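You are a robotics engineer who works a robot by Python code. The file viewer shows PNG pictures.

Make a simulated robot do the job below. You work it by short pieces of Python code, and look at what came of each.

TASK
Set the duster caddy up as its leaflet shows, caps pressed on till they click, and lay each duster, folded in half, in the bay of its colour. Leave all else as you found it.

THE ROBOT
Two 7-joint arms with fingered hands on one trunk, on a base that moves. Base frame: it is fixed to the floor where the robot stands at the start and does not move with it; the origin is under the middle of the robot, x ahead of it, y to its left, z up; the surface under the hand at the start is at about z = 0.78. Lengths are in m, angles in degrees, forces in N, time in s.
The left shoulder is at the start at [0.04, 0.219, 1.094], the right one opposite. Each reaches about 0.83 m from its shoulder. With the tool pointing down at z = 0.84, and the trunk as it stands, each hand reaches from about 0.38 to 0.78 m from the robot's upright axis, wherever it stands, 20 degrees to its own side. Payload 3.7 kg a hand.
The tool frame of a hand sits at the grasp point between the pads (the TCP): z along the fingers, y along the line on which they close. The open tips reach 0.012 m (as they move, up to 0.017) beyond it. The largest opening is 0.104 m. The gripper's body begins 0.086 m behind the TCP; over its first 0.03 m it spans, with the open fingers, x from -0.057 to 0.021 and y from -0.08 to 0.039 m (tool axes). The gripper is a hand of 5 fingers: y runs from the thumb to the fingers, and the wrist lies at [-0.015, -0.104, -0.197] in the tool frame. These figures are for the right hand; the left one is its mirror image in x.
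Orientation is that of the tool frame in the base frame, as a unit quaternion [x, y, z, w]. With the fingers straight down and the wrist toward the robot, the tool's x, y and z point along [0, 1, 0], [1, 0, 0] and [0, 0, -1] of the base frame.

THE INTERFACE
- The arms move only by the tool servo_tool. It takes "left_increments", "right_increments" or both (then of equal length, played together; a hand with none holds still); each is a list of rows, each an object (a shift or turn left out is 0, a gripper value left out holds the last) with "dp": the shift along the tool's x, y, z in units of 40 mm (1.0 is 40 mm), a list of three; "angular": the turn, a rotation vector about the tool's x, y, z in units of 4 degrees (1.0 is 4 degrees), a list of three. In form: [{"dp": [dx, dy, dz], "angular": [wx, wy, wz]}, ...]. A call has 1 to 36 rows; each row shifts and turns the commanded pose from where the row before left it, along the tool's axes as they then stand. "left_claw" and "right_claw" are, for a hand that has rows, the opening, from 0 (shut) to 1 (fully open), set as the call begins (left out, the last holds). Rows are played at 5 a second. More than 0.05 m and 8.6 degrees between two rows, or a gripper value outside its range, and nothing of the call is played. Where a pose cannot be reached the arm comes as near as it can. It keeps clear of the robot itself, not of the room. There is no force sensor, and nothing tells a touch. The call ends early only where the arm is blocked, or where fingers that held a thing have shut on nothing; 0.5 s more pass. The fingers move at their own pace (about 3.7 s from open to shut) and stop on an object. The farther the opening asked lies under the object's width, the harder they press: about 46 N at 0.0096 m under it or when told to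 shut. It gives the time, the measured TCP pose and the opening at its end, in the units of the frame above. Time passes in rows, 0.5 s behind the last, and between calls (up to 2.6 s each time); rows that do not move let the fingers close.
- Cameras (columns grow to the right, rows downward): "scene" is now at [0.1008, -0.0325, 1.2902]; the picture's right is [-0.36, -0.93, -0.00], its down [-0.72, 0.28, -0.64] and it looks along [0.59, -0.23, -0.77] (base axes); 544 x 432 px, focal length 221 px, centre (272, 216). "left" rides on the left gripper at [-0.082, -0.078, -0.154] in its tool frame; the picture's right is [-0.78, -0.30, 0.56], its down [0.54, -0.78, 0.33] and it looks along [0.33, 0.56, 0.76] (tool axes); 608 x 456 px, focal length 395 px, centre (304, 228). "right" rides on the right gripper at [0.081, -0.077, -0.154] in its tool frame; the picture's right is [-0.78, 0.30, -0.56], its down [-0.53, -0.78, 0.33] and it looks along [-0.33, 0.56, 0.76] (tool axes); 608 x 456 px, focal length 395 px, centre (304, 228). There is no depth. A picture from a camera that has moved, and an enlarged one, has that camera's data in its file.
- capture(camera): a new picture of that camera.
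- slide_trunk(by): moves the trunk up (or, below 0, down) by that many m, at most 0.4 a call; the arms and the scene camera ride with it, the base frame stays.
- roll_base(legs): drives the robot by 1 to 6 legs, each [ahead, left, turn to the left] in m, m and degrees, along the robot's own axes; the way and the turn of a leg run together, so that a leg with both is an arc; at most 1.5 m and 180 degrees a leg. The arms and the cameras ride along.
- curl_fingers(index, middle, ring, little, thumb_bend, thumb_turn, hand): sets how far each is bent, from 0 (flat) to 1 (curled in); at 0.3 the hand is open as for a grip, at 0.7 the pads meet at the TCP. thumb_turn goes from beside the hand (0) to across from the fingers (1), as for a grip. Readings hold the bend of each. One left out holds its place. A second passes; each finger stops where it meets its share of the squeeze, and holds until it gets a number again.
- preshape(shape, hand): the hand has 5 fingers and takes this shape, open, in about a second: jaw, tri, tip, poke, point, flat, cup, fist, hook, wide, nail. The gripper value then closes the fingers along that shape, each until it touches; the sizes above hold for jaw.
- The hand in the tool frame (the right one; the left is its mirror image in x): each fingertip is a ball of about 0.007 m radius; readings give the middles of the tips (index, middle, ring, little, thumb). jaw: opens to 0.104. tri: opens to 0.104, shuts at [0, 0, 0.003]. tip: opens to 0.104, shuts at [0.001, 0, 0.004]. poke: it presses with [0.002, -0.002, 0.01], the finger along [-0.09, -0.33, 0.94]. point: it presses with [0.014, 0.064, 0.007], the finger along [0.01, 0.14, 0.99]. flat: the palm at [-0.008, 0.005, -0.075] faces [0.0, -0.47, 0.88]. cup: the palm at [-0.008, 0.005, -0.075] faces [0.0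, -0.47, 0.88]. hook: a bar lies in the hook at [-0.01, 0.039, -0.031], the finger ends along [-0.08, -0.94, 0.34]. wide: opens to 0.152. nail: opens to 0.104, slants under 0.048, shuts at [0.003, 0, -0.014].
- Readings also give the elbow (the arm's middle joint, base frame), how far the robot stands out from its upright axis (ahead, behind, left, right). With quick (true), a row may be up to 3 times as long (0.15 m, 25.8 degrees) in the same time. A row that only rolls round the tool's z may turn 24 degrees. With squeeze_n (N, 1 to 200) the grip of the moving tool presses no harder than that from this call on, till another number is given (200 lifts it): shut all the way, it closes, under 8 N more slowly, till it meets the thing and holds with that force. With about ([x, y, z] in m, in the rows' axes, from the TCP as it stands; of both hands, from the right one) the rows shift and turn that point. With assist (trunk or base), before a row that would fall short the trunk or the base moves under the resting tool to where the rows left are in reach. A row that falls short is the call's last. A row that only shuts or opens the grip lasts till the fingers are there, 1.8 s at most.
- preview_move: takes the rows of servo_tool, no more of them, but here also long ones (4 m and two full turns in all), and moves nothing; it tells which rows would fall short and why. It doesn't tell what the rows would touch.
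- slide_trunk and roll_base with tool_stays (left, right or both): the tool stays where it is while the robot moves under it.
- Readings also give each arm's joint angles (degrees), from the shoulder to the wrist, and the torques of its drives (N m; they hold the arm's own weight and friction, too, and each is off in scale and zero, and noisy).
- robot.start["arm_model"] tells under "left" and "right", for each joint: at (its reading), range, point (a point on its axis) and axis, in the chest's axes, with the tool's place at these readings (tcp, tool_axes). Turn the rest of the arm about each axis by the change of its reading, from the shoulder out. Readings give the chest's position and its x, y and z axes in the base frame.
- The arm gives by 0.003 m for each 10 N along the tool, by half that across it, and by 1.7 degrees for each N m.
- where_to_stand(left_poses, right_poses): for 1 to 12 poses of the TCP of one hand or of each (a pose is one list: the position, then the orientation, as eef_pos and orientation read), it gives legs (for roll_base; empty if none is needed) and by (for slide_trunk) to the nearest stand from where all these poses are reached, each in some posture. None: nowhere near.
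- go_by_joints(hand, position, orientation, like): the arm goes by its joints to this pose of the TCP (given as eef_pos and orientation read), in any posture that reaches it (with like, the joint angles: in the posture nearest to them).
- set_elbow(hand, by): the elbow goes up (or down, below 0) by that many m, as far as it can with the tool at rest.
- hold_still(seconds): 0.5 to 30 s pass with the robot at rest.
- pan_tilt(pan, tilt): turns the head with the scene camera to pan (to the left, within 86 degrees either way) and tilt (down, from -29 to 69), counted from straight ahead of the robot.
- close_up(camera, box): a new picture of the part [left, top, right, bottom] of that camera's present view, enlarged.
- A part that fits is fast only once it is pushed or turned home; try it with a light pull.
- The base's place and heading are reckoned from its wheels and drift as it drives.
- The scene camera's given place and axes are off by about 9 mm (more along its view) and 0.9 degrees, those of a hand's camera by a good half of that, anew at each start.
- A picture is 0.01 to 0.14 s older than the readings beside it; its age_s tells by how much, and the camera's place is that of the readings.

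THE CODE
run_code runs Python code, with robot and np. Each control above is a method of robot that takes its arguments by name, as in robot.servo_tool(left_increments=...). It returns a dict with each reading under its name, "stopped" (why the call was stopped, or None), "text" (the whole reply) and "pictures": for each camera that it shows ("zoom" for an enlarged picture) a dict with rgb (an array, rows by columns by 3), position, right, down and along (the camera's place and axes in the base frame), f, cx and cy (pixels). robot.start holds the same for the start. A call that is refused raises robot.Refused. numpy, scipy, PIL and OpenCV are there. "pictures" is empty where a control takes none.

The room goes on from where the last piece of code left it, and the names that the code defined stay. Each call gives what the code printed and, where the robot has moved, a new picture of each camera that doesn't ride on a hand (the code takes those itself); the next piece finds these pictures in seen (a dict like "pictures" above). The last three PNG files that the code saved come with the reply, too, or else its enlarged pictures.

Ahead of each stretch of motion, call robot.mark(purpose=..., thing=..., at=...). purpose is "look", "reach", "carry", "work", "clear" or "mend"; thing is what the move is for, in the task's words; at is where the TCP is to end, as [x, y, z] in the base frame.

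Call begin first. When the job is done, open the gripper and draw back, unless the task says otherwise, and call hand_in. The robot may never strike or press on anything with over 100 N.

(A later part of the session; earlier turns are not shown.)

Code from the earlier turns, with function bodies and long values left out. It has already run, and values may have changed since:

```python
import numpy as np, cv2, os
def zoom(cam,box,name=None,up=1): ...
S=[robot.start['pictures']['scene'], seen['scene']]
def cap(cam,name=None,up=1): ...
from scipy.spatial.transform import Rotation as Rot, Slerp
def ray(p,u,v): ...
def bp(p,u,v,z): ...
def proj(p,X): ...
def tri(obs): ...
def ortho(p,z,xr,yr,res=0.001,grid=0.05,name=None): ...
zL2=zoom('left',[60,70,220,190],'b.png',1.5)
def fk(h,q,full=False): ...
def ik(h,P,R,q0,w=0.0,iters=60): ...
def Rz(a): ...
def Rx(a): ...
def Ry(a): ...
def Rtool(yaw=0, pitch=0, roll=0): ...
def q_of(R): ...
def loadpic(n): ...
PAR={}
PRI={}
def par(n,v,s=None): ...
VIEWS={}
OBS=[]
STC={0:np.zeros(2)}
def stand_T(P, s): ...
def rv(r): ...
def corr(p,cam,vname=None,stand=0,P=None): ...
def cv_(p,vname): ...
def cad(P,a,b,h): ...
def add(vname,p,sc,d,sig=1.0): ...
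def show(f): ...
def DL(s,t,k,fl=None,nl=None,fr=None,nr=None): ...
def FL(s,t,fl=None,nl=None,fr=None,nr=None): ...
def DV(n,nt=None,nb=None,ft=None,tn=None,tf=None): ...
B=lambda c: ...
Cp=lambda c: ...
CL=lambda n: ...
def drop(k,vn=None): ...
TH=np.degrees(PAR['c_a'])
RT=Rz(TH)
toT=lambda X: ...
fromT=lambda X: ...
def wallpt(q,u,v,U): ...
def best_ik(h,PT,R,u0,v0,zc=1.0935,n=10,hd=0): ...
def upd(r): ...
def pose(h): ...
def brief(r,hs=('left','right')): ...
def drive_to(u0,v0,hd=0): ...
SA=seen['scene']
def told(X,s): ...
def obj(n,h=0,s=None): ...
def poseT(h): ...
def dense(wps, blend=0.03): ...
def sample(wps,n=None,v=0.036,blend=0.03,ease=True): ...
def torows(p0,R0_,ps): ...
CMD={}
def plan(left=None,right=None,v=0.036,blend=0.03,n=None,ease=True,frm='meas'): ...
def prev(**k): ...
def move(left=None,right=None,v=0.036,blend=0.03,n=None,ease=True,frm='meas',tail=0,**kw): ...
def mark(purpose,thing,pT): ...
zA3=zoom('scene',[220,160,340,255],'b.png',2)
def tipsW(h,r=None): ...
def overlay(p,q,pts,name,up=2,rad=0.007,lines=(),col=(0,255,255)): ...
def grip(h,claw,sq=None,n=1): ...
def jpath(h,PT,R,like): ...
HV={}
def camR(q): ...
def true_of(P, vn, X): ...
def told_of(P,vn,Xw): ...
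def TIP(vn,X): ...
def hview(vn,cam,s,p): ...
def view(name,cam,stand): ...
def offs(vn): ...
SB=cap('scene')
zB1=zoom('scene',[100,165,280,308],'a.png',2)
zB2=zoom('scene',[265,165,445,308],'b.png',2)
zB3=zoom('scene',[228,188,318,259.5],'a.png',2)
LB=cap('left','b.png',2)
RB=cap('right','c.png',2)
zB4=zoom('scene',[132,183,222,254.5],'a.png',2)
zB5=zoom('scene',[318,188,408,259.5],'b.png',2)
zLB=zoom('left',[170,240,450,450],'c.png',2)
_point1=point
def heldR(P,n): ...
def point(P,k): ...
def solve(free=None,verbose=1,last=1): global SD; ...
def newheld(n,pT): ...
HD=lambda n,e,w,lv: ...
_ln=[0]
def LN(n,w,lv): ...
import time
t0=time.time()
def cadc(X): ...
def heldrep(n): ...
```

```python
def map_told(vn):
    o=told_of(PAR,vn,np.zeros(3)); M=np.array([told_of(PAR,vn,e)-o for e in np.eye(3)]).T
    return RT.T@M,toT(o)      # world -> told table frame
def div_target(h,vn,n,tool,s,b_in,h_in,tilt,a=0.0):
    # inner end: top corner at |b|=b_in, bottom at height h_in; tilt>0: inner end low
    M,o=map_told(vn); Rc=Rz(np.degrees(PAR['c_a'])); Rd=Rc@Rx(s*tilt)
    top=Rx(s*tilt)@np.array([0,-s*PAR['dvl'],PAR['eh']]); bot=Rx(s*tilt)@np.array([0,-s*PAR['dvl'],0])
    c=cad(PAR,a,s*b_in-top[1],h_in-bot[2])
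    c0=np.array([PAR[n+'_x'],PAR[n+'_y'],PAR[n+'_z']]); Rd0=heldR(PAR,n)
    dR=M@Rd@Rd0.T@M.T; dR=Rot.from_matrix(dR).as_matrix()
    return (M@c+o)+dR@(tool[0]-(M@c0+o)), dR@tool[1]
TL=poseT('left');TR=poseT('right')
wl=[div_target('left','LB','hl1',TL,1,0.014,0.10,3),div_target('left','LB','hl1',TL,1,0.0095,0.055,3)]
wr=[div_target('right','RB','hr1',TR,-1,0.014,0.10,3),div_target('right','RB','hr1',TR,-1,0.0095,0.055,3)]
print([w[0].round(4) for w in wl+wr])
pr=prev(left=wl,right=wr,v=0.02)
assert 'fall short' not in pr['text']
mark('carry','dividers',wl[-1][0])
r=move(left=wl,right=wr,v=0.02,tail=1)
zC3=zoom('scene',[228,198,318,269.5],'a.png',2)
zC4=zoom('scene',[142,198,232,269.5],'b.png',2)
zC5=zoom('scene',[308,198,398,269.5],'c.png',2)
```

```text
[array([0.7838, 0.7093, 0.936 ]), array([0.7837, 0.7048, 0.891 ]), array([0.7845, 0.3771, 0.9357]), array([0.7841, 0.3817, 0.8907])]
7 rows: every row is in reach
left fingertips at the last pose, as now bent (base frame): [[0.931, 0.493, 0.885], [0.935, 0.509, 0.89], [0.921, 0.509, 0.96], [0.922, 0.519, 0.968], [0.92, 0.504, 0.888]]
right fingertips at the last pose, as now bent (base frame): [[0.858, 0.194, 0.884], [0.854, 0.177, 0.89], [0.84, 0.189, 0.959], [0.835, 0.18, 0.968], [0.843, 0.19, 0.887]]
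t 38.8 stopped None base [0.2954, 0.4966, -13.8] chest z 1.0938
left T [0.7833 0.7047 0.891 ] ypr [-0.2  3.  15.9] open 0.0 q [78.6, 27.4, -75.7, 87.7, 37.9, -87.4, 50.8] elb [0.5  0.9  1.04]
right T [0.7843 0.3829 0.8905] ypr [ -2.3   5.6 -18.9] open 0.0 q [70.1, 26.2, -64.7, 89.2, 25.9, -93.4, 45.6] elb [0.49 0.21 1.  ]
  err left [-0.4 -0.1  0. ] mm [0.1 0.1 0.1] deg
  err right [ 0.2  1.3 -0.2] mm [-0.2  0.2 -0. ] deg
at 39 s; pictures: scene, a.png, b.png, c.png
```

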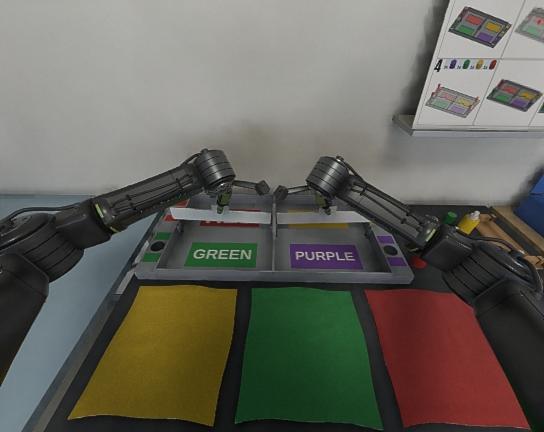

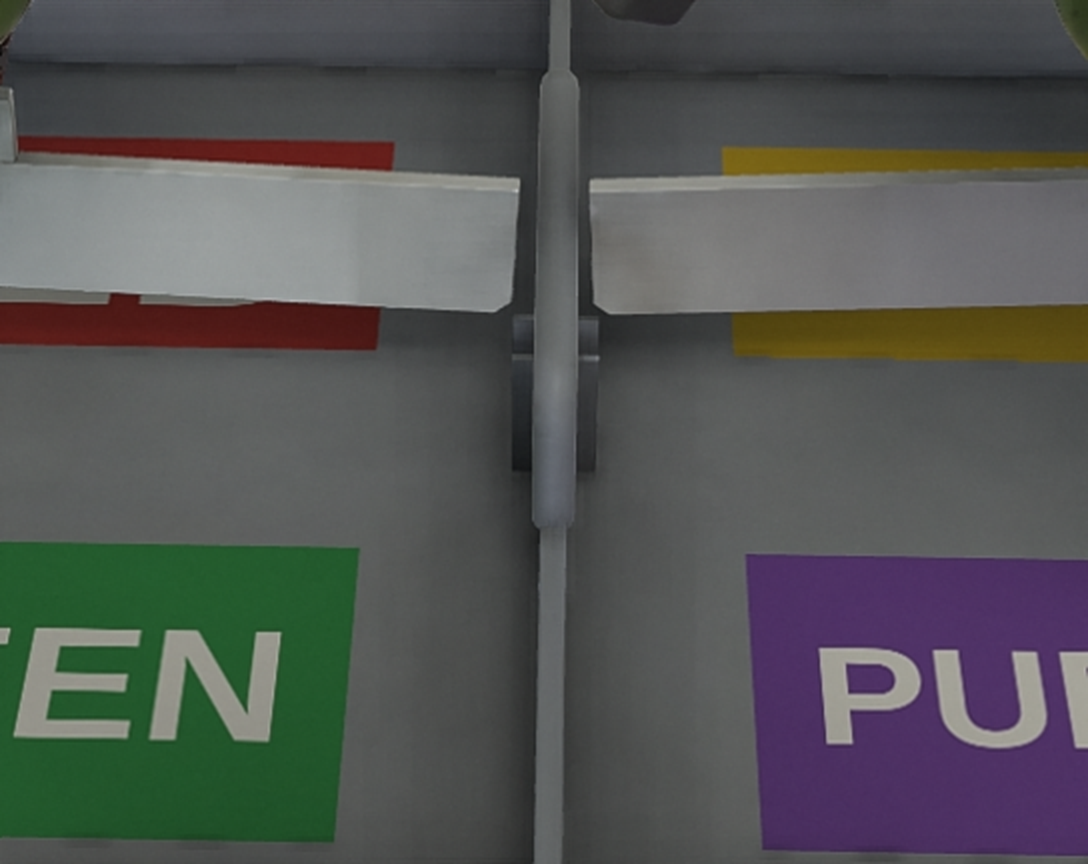

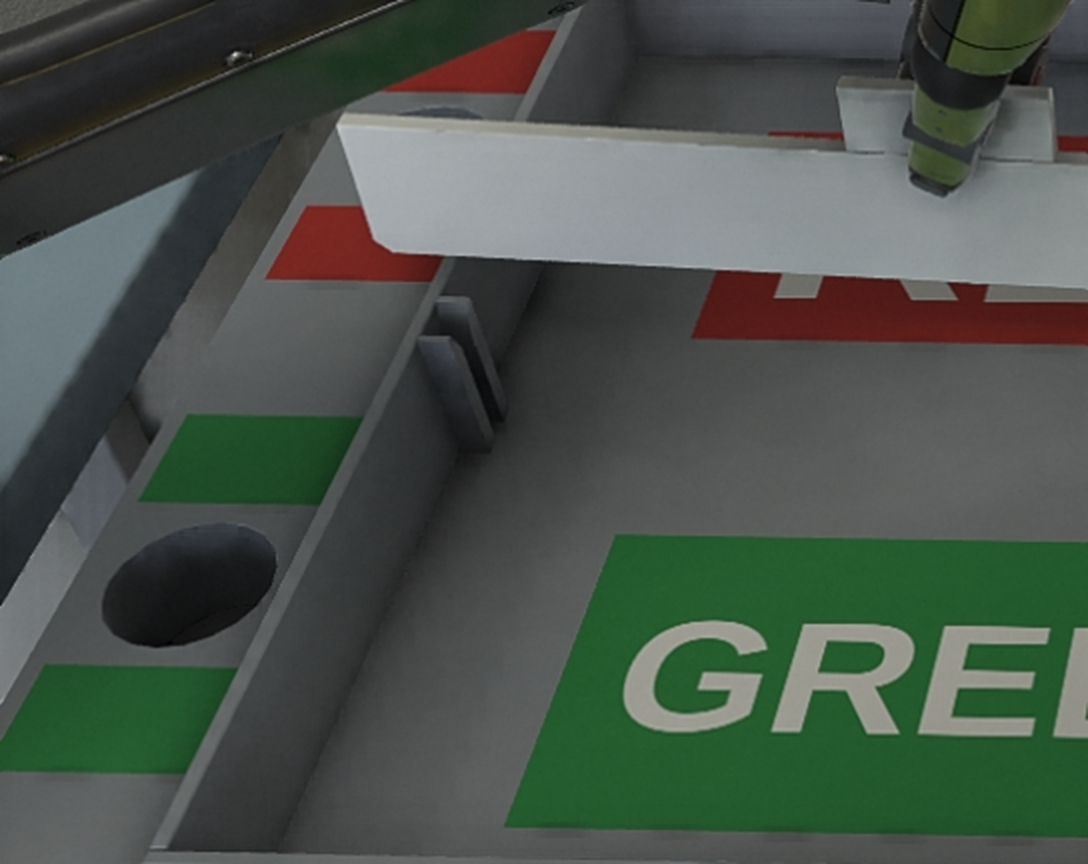

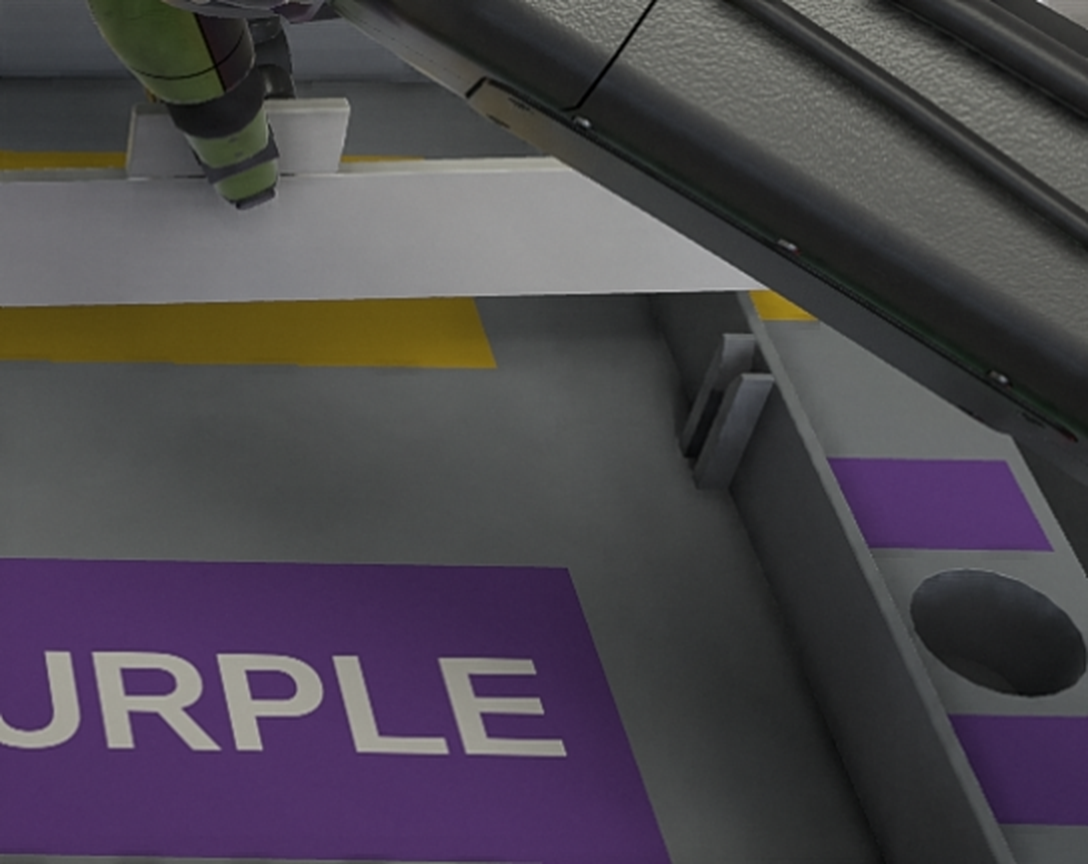

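```python
LC=cap('left','a.png',2); RC=cap('right','b.png',2)
```

```text
at 39 s; pictures: a.png, b.png
```

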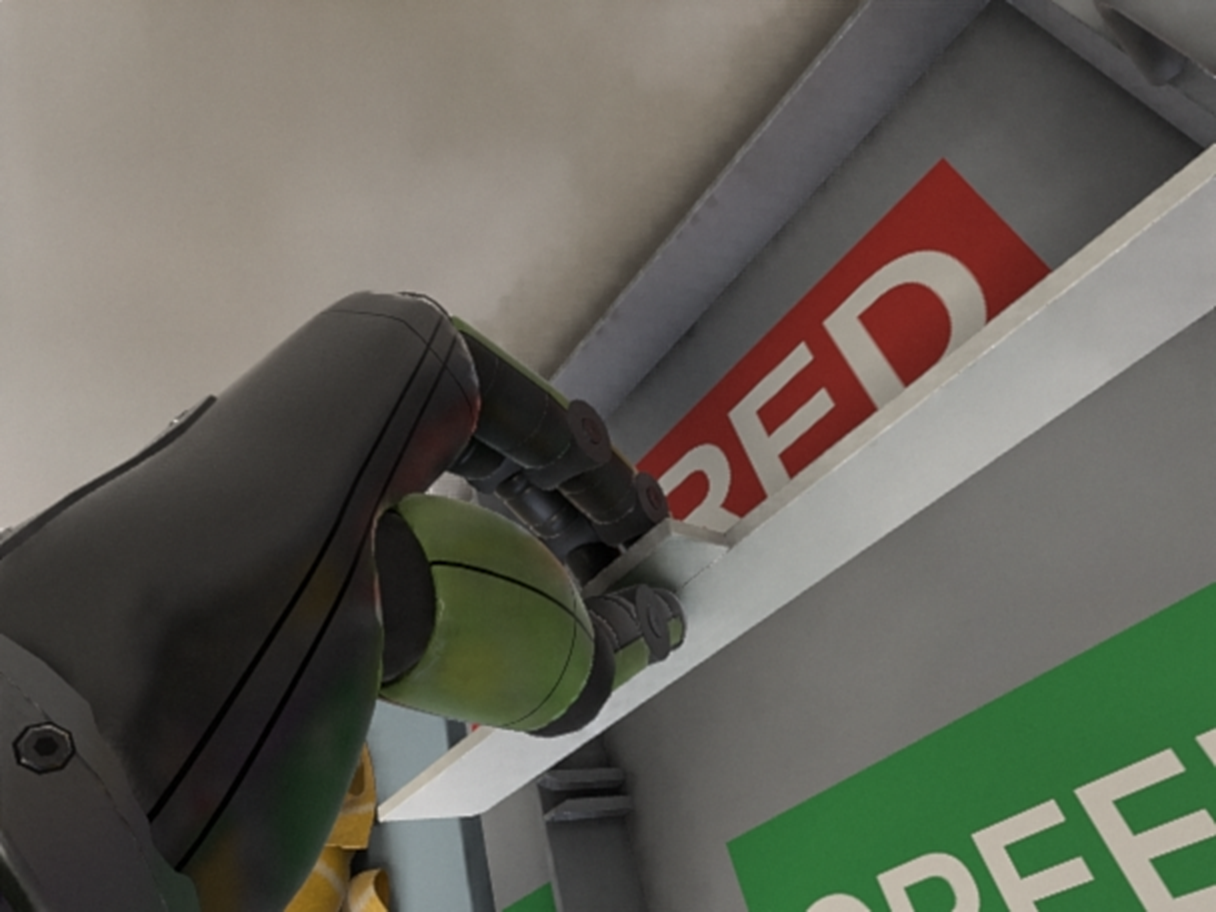

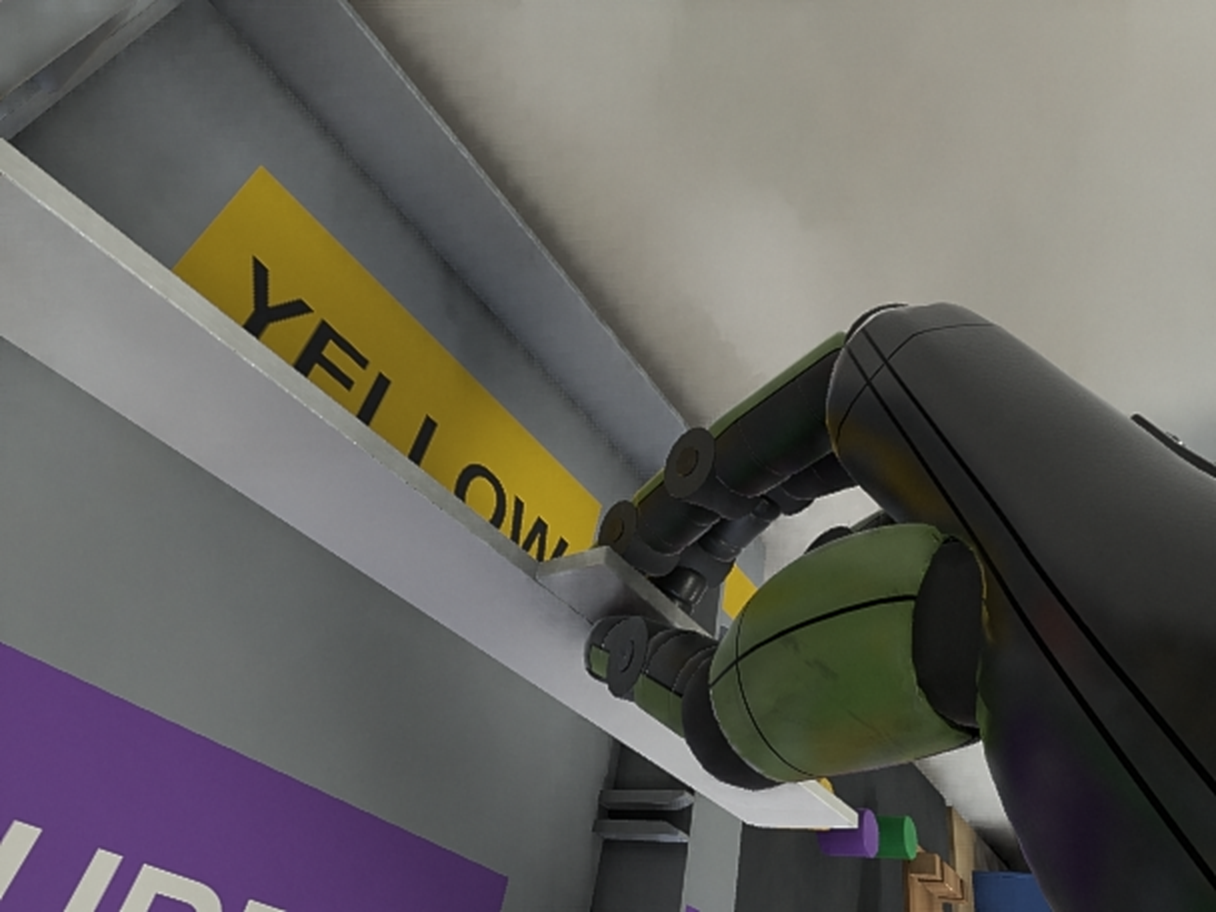

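```python
view('SC','scene',2); hview('LC','left',2,LC); hview('RC','right',2,RC)
newheld('hl2',[0.785,0.715,0.843]); newheld('hr2',[0.785,0.405,0.843])
def LE(k1,k2):
    _ln[0]+=1; return ('LN',k1,k2,_ln[0])
add('SC',zC3,2,{**FL(1,1,None,None,(395,143),(377,350)),**FL(1,-1,None,None,(359,548),(335,842)),**FL(-1,1,(722,147),(734,355)),**FL(-1,-1,(745,554),(762,850)),('SI',1,1):(513,315),('SI',1,-1):(512,355),('SI',-1,1):(599,317),('SI',-1,-1):(599,356),
 HD('hl2',-1,-1,'top'):(519,192),HD('hl2',-1,1,'top'):(521,179),HD('hl2',-1,-1,'ch'):(512,301),HD('hl2',-1,-1,'bot'):(495,312),HD('hr2',1,-1,'top'):(589,193),HD('hr2',1,1,'top'):(590,180),HD('hr2',1,-1,'ch'):(593,303),HD('hr2',1,-1,'bot'):(610,314)})
add('SC',zC4,2,{**FL(1,1,None,(692,338)),**FL(1,-1,(615,534),(504,827)),**DL(1,1,-1,(306,206),(265,280)),**DL(1,-1,1,(187,414),(138,501)),('SO',1,1,1):(469,297),('SO',1,-1,1):(450,338),
 HD('hl2',1,-1,'top'):(336,125),HD('hl2',1,1,'top'):(343,113),HD('hl2',1,-1,'ch'):(374,240),HD('hl2',1,-1,'bot'):(394,252),HD('hl2',1,-1,'tab'):(836,88),HD('hl2',-1,1,'tab'):(1052,87)})
add('SC',zC5,2,{**FL(-1,1,None,None,None,(497,367)),**FL(-1,-1,None,None,(569,568)),**DL(-1,-1,1,None,None,(1007,460),(1055,550)),('SO',-1,1,1):(724,335),('SO',-1,-1,1):(742,375),HD('hr2',-1,-1,'tab'):(351,109),HD('hr2',1,1,'tab'):(133,104),LN('hr2',-1,'bot'):(740,291),LN('hr2',1,'top'):(540,157)})
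add('LC',LC,2,{**FL(1,1,None,None,(943,157)),**FL(1,-1,(726,843)),LE(('FL',1,-1,1,1),('FL',1,-1,1,-1)):(1214,583),LE(('FL',1,1,1,1),('FL',1,1,1,-1)):(640,462),LE(('FL',1,1,1,-1),('FL',1,1,-1,-1)):(1050,270),LN('hl2',1,'top'):(1214,146),LN('hl2',-1,'top'):(1214,174),LN('hl2',-1,'bot'):(1214,308),HD('hl2',1,-1,'top'):(379,821),HD('hl2',1,1,'top'):(377,807),HD('hl2',1,-1,'ch'):(473,816),HD('hl2',-1,1,'tab'):(668,518),HD('hl2',-1,-1,'tb'):(730,548),('SO',1,-1,1):(549,813)})
add('RC',RC,2,{**FL(-1,1,(262,165)),**FL(-1,-1,None,None,(508,877)),LE(('FL',-1,-1,1,1),('FL',-1,-1,1,-1)):(2,643),LE(('FL',-1,1,1,1),('FL',-1,1,1,-1)):(598,501),LE(('FL',-1,1,1,1),('FL',-1,1,-1,1)):(174,269),HD('hr2',-1,-1,'top'):(858,827),HD('hr2',-1,1,'top'):(858,813),HD('hr2',-1,-1,'ch'):(762,827),HD('hr2',1,1,'tab'):(607,545),HD('hr2',1,-1,'tb'):(537,576),LN('hr2',1,'top'):(2,139),LN('hr2',-1,'top'):(2,172),LN('hr2',-1,'bot'):(2,337),Cp('G'):(910,837),Cp('P'):(870,833)})
solve(last=5); heldrep('hl2');heldrep('hr2'); show(lambda n:n in 'dvl bi hf sh sa hl2_p hr2_p'.split()); print([(vn,offs(vn)) for vn in('LC','RC')])
```

```text
SC 20 rms 0.51 []
SC 15 rms 0.54 []
SC 10 rms 0.64 []
LC 14 rms 0.83 []
RC 15 rms 0.59 []
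hl2 bot [array([ -0.4, 299. ,  68.6]), array([-0.7, 15.3, 54.8])]
hl2 top [array([-3.000e-01,  3.009e+02,  1.095e+02]), array([-0.7,  9.4, 95.3])]
hr2 bot [array([ -0.7, -13.4,  54.5]), array([   0.9, -297.1,   68.2])]
hr2 top [array([-0.2, -7.5, 95. ]), array([   1.4, -299. ,  109.1])]
hf=0.0031(0.0006), dvl=0.1459(0.0005), bi=0.2978(0.0010), sa=0.0074(0.0002), sh=0.0443(0.0006), hl2_p=0.0006(0.0083), hr2_p=0.0134(0.0085)
[('LC', array([ 0.3, -4.5, -0. ])), ('RC', array([1. , 8.6, 1. ]))]
at 39 s; pictures: none, as the robot has not moved
```

```python
TL=poseT('left');TR=poseT('right')
seq=[(0.007,0.040,2.6),(0.0046,0.031,2.3),(0.0043,0.021,0.9),(0.0046,0.0035,0)]
wl=[div_target('left','LC','hl2',TL,1,*s) for s in seq]; wr=[div_target('right','RC','hr2',TR,-1,*s) for s in seq]
print([w[0].round(4) for w in wl+wr])
mark('work','dividers',wl[-1][0])
r=move(left=wl,right=wr,n=9,blend=0.003,tail=1)
print(r['left_joint torques'],r['right_joint torques'])
zD3=zoom('scene',[228,198,318,269.5],'a.png',2)
LD=cap('left','b.png',2); RD_=cap('right','c.png',2)
```

```text
[array([0.7838, 0.7024, 0.8759]), array([0.7838, 0.7001, 0.8662]), array([0.7837, 0.7001, 0.8526]), array([0.7837, 0.7006, 0.8329]), array([0.7835, 0.3835, 0.8759]), array([0.7834, 0.3858, 0.8661]), array([0.7833, 0.3859, 0.8525]), array([0.7832, 0.3855, 0.8327])]
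t 41.0 stopped None base [0.2954, 0.4966, -13.8] chest z 1.0933
left T [0.7842 0.7005 0.8319] ypr [-0.1  3.  13.1] open 0.0 q [73.3, 27.8, -78.1, 86.3, 34.8, -80.3, 54.9] elb [0.49 0.9  1.01]
right T [0.7832 0.3853 0.8326] ypr [ -2.7   6.2 -16.1] open 0.0 q [64.3, 27.3, -66.6, 88.7, 22.6, -86.4, 50.4] elb [0.48 0.21 0.97]
  err left [ 0.4 -0.1 -1. ] mm [ 0.   0.  -0.1] deg
  err right [-0.  -0.2 -0.1] mm [-0.   0.   0.2] deg
[16.46, 0.7, 5.96, 2.92, -0.71, 0.15, -0.14] [16.8, 0.19, 5.84, 2.9, -0.78, 0.26, 0.11]
at 41 s; pictures: scene, a.png, b.png, c.png
```

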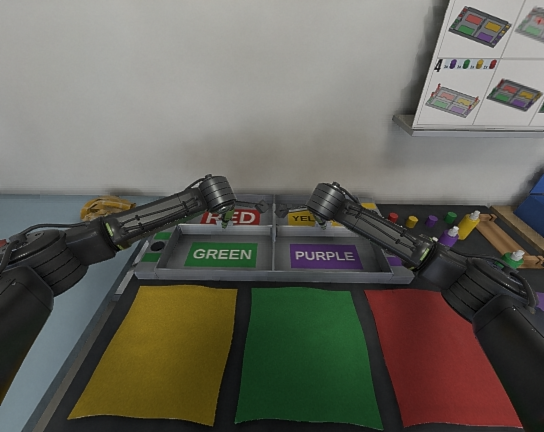

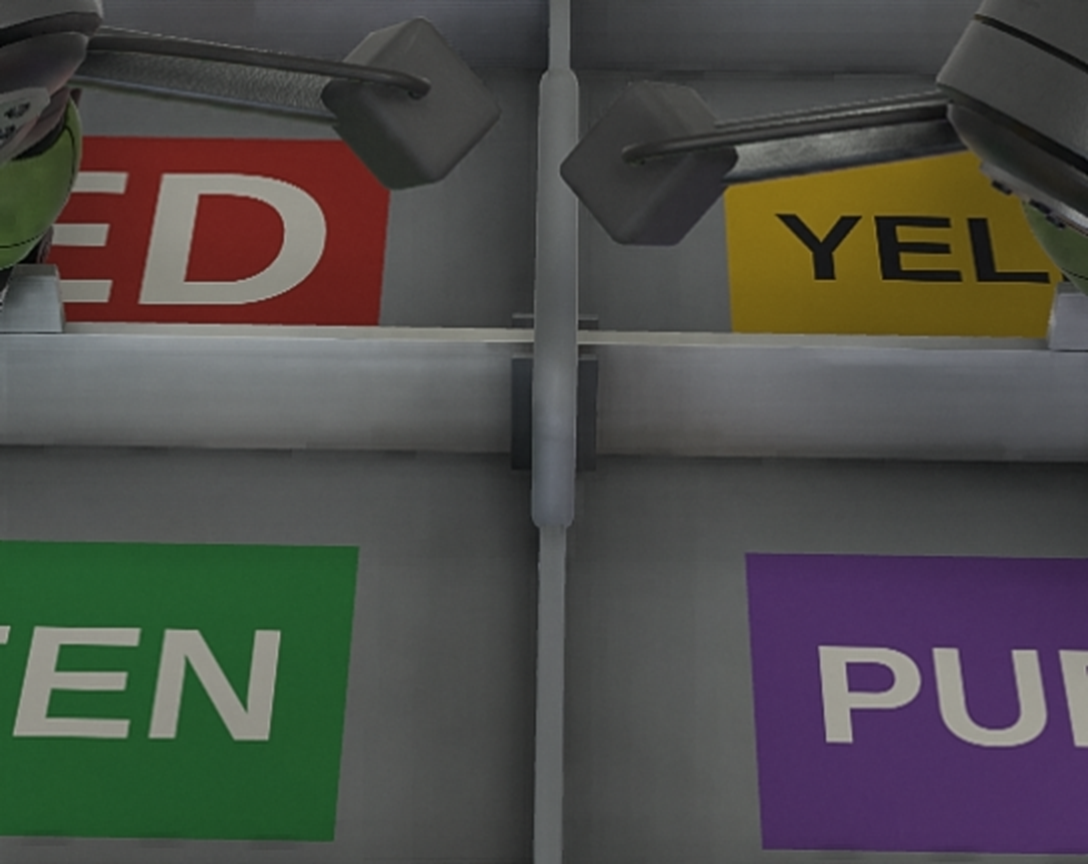

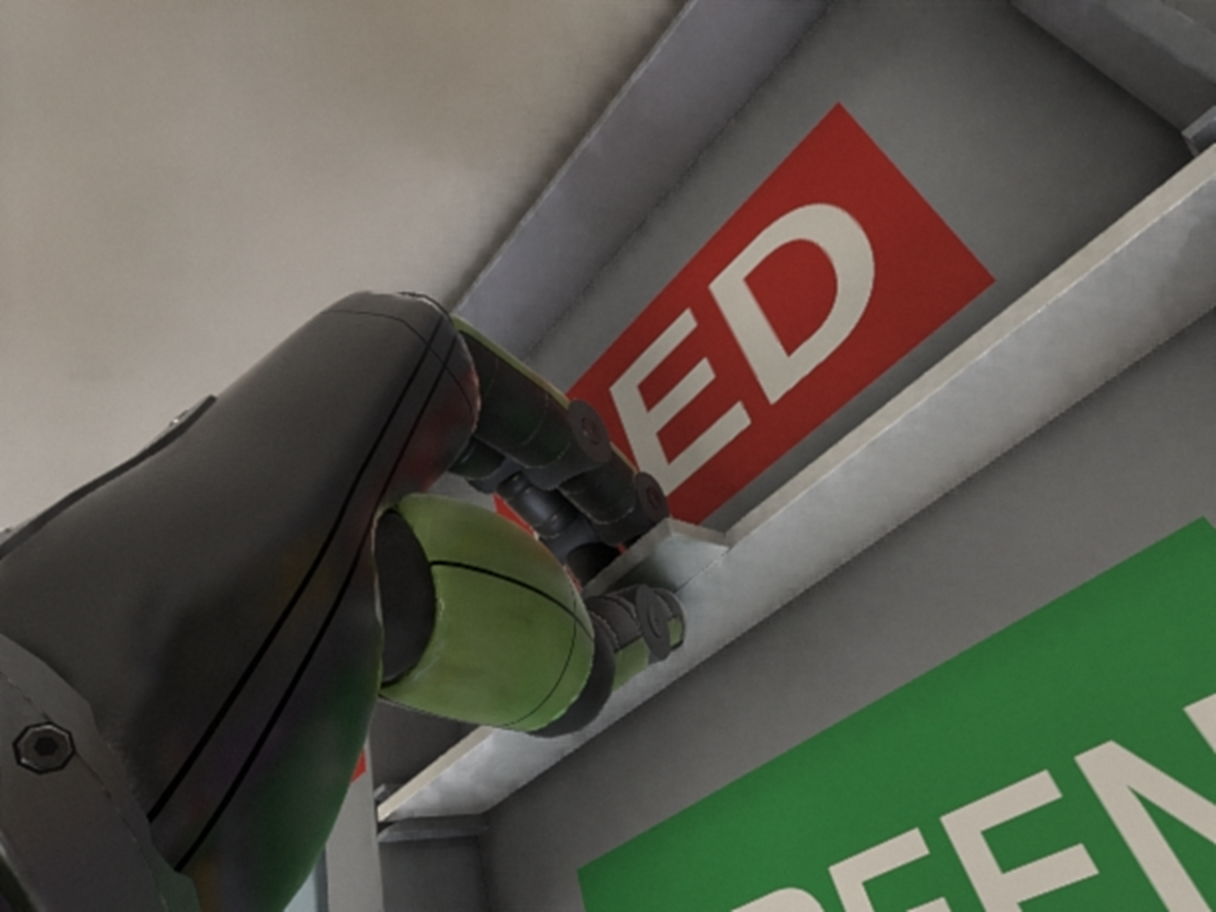

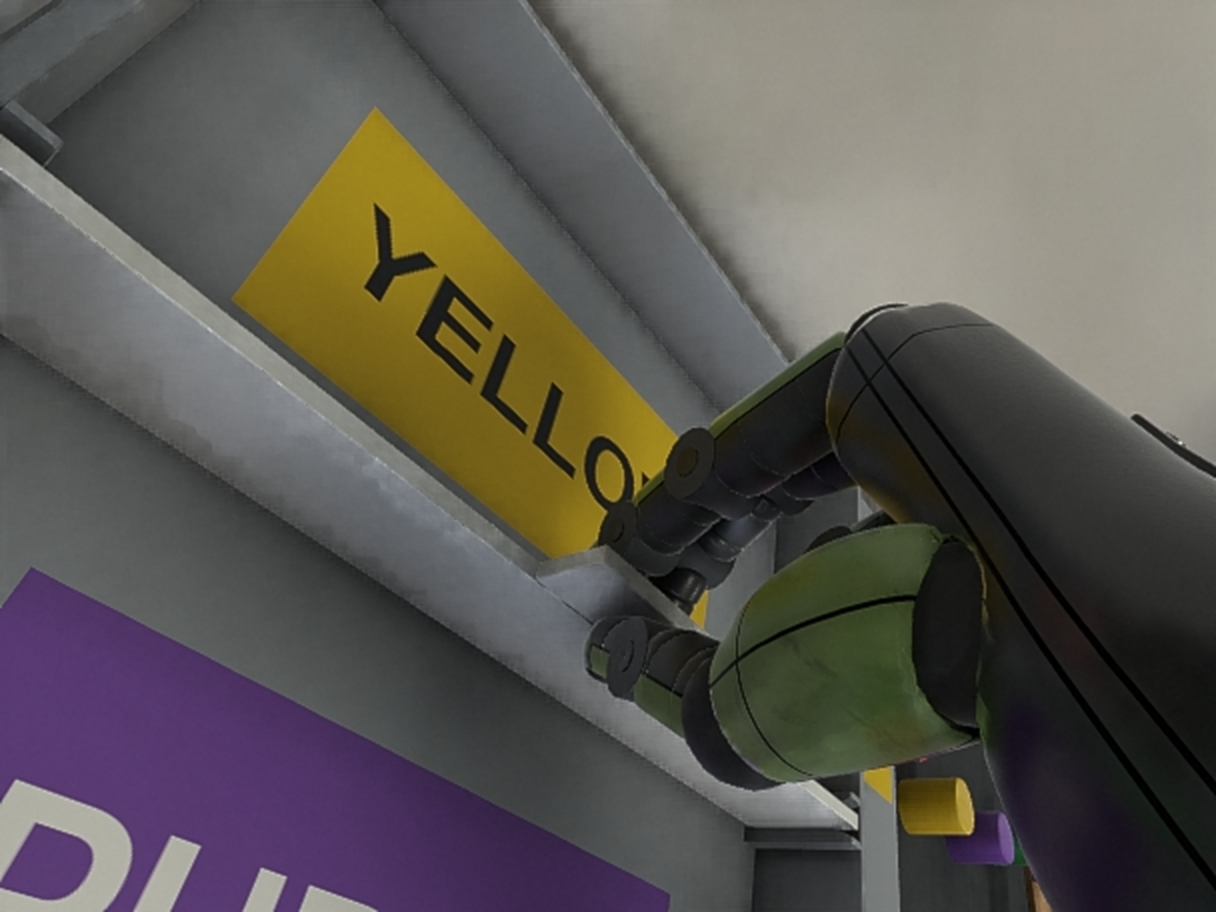

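```python
qa=cv_(SA,'SA'); qb=cv_(SB,'SB')
print('shelf front-left',[(toT(X).round(3),np.round(e,4)) for X,e in [tri([(qa,145,126.5),(qb,411,130.5),(cv_(S[0],'S0'),152.5,62)]),tri([(qa,146,132.5),(qb,410.5,136.5),(cv_(S[0],'S0'),154,68.5)])]])
pl,Rl=CMD['left'];pr_,Rr=CMD['right']
r=move(left=[(pl+[0,0,-0.003],Rl)],right=[(pr_+[0,0,-0.003],Rr)],n=1,frm='cmd')
print(r['left_joint torques'],r['right_joint torques'])
mark('clear','dividers',pl+[0,0,0.1])
r=upd(robot.servo_tool(left_increments=[{'dp':[0,0,0]}],right_increments=[{'dp':[0,0,0]}],left_claw=0.2,right_claw=0.2)); brief(r)
u0,v0=0.171,0.552
wl=[(pl+[0,0,0.06],Rl),([u0+0.58,v0+0.06,0.95],Rtool(-10,5,5)),([u0+0.56,v0-0.04,0.965],Rtool(-28,5,0))]
wr=[(pr_+[0,0,0.06],Rr),([u0+0.55,v0-0.25,0.95],Rtool(5,5,-5)),([u0+0.48,v0-0.30,0.965],Rtool(15,5,0))]
pr=prev(left=wl,right=wr)
assert 'fall short' not in pr['text']
r=move(left=wl,right=wr,left_claw=0.62,right_claw=0.62)
zE=zoom('scene',[130,175,420,300],'a.png',2)
```

```text
shelf front-left [(array([0.847, 0.223, 1.099]), array([0.0006, 0.0007, 0.0011])), (array([0.841, 0.223, 1.087]), array([0.0004, 0.0002, 0.0005]))]
t 41.4 stopped None base [0.2954, 0.4966, -13.8] chest z 1.0934
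left T [0.7843 0.7006 0.8316] ypr [ 0.   3.2 13.1] open 0.0 q [73.2, 27.8, -78.1, 86.2, 34.6, -80.2, 55.0] elb [0.49 0.9  1.01]
right T [0.7833 0.3852 0.8321] ypr [ -2.7   6.3 -16.2] open 0.0 q [64.2, 27.3, -66.6, 88.6, 22.4, -86.3, 50.4] elb [0.48 0.21 0.97]
  err left [0.6 0.  1.7] mm [ 0.  -0.2  0. ] deg
  err right [ 0.1 -0.3  2.4] mm [-0.1 -0.1  0.2] deg
[14.37, 0.24, 5.66, 2.56, -0.44, 0.05, -0.12] [14.92, -0.55, 4.85, 2.16, -0.51, 0.19, 0.16]
t 42.9 stopped None base [0.2954, 0.4966, -13.8] chest z 1.0933
left T [0.784  0.7003 0.8296] ypr [-0.1  3.  13.1] open 0.0214 q [73.1, 27.8, -78.2, 86.2, 34.6, -80.1, 55.0] elb [0.49 0.9  1.01]
right T [0.783  0.3852 0.8302] ypr [ -2.7   6.2 -16.1] open 0.0202 q [64.0, 27.3, -66.7, 88.6, 22.4, -86.2, 50.4] elb [0.47 0.21 0.97]
9 rows: every row is in reach
left fingertips at the last pose, as now bent (base frame): [[0.839, 0.309, 0.963], [0.85, 0.321, 0.963], [0.839, 0.353, 1.02], [0.843, 0.363, 1.026], [0.817, 0.338, 0.96]]
right fingertips at the last pose, as now bent (base frame): [[0.709, 0.102, 0.961], [0.71, 0.084, 0.961], [0.681, 0.067, 1.02], [0.678, 0.055, 1.024], [0.674, 0.092, 0.959]]
t 46.1 stopped None base [0.2954, 0.4966, -13.8] chest z 1.0942
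left T [0.7311 0.5121 0.9646] ypr [-28.    5.4   0.2] open 0.065 q [81.8, 15.4, -67.9, 89.5, 53.1, -77.6, 41.2] elb [0.52 0.84 1.06]
right T [0.6504 0.251  0.9643] ypr [15.1  5.2  0.3] open 0.0637 q [57.1, 70.3, -39.1, 116.9, 70.9, -73.7, 25.5] elb [0.32 0.04 1.04]
  err left [ 0.1  0.1 -0.4] mm [ 0.  -0.4  0. ] deg
  err right [-0.6 -1.  -0.7] mm [ 0.3 -0.1  0.1] deg
at 46 s; pictures: scene, a.png
```

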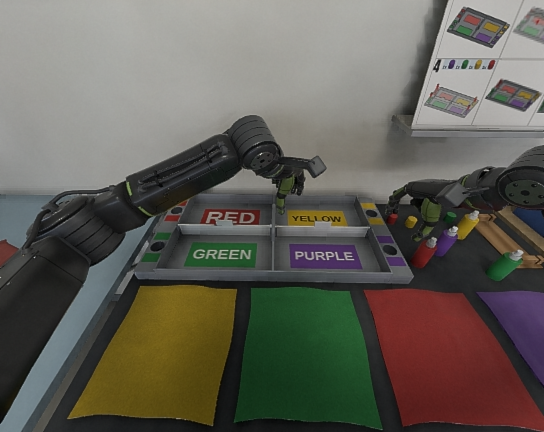

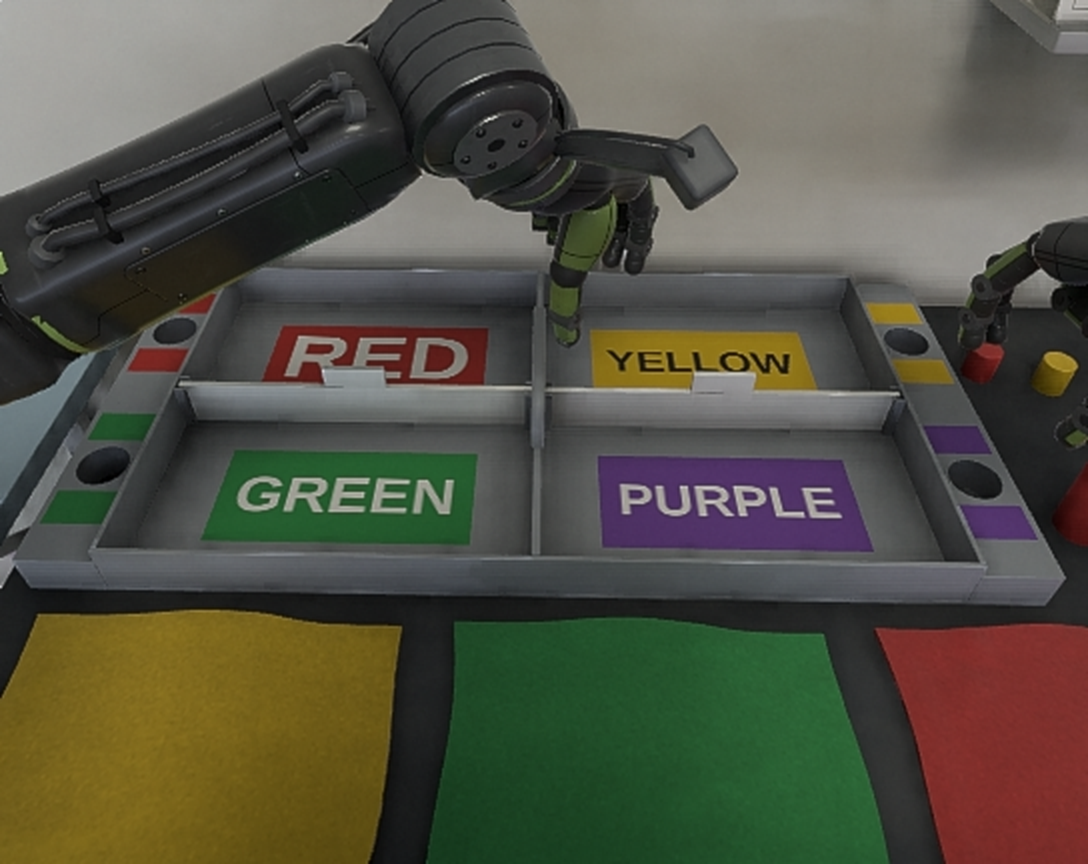

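```python
# hand outline in the tool frame from the earlier side view
pT=np.array([0.785,-0.1261,0.8843]); Rk=RT@Rtool(-89.9,0.2,14.9); pW=true_of(PAR,'LA2',fromT(pT)); q=cv_(zA3,'SA2')
for xx in(0.0,0.04):
    out=[]
    for u,v in[(765,380),(722,225),(660,135),(560,98),(490,72),(445,5)]:
        o,d=ray(q,u/2,v/2); o=Rk.T@(o-pW); d=Rk.T@d; out.append((o+d*(xx-o[0])/d[0])[1:].round(3).tolist())
    print(xx,out)
mark('reach','bottles',[0.74,0.02,0.965])
r=drive_to(0.178,0.06)
STC[3]=np.array(r['robot x, y, heading'][:2])
SF=cap('scene'); zF=zoom('scene',[190,175,390,334],'a.png',2); LF=cap('left','b.png',2); RF=cap('right','c.png',2)
```

```text
0.0 [[0.054, -0.038], [0.034, -0.108], [0.014, -0.143], [-0.013, -0.156], [-0.031, -0.165], [-0.042, -0.187]]
0.04 [[0.063, 0.014], [0.041, -0.064], [0.019, -0.102], [-0.011, -0.117], [-0.031, -0.126], [-0.044, -0.151]]
t 49.8 stopped None base [0.1939, 0.0295, -13.4] chest z 1.094
left T [0.7405 0.0287 0.9653] ypr [-27.7   5.3   0.3] open 0.065 q [81.8, 15.4, -67.9, 89.6, 53.1, -77.6, 41.3] elb [0.53 0.36 1.06]
right T [ 0.6618 -0.2332  0.9638] ypr [15.3  5.2  0.2] open 0.0637 q [57.1, 70.2, -39.1, 116.8, 70.9, -73.7, 25.5] elb [ 0.33 -0.44  1.04]
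base T [0.182 0.074 0.   ]
at 50 s; pictures: scene, a.png, b.png, c.png
```

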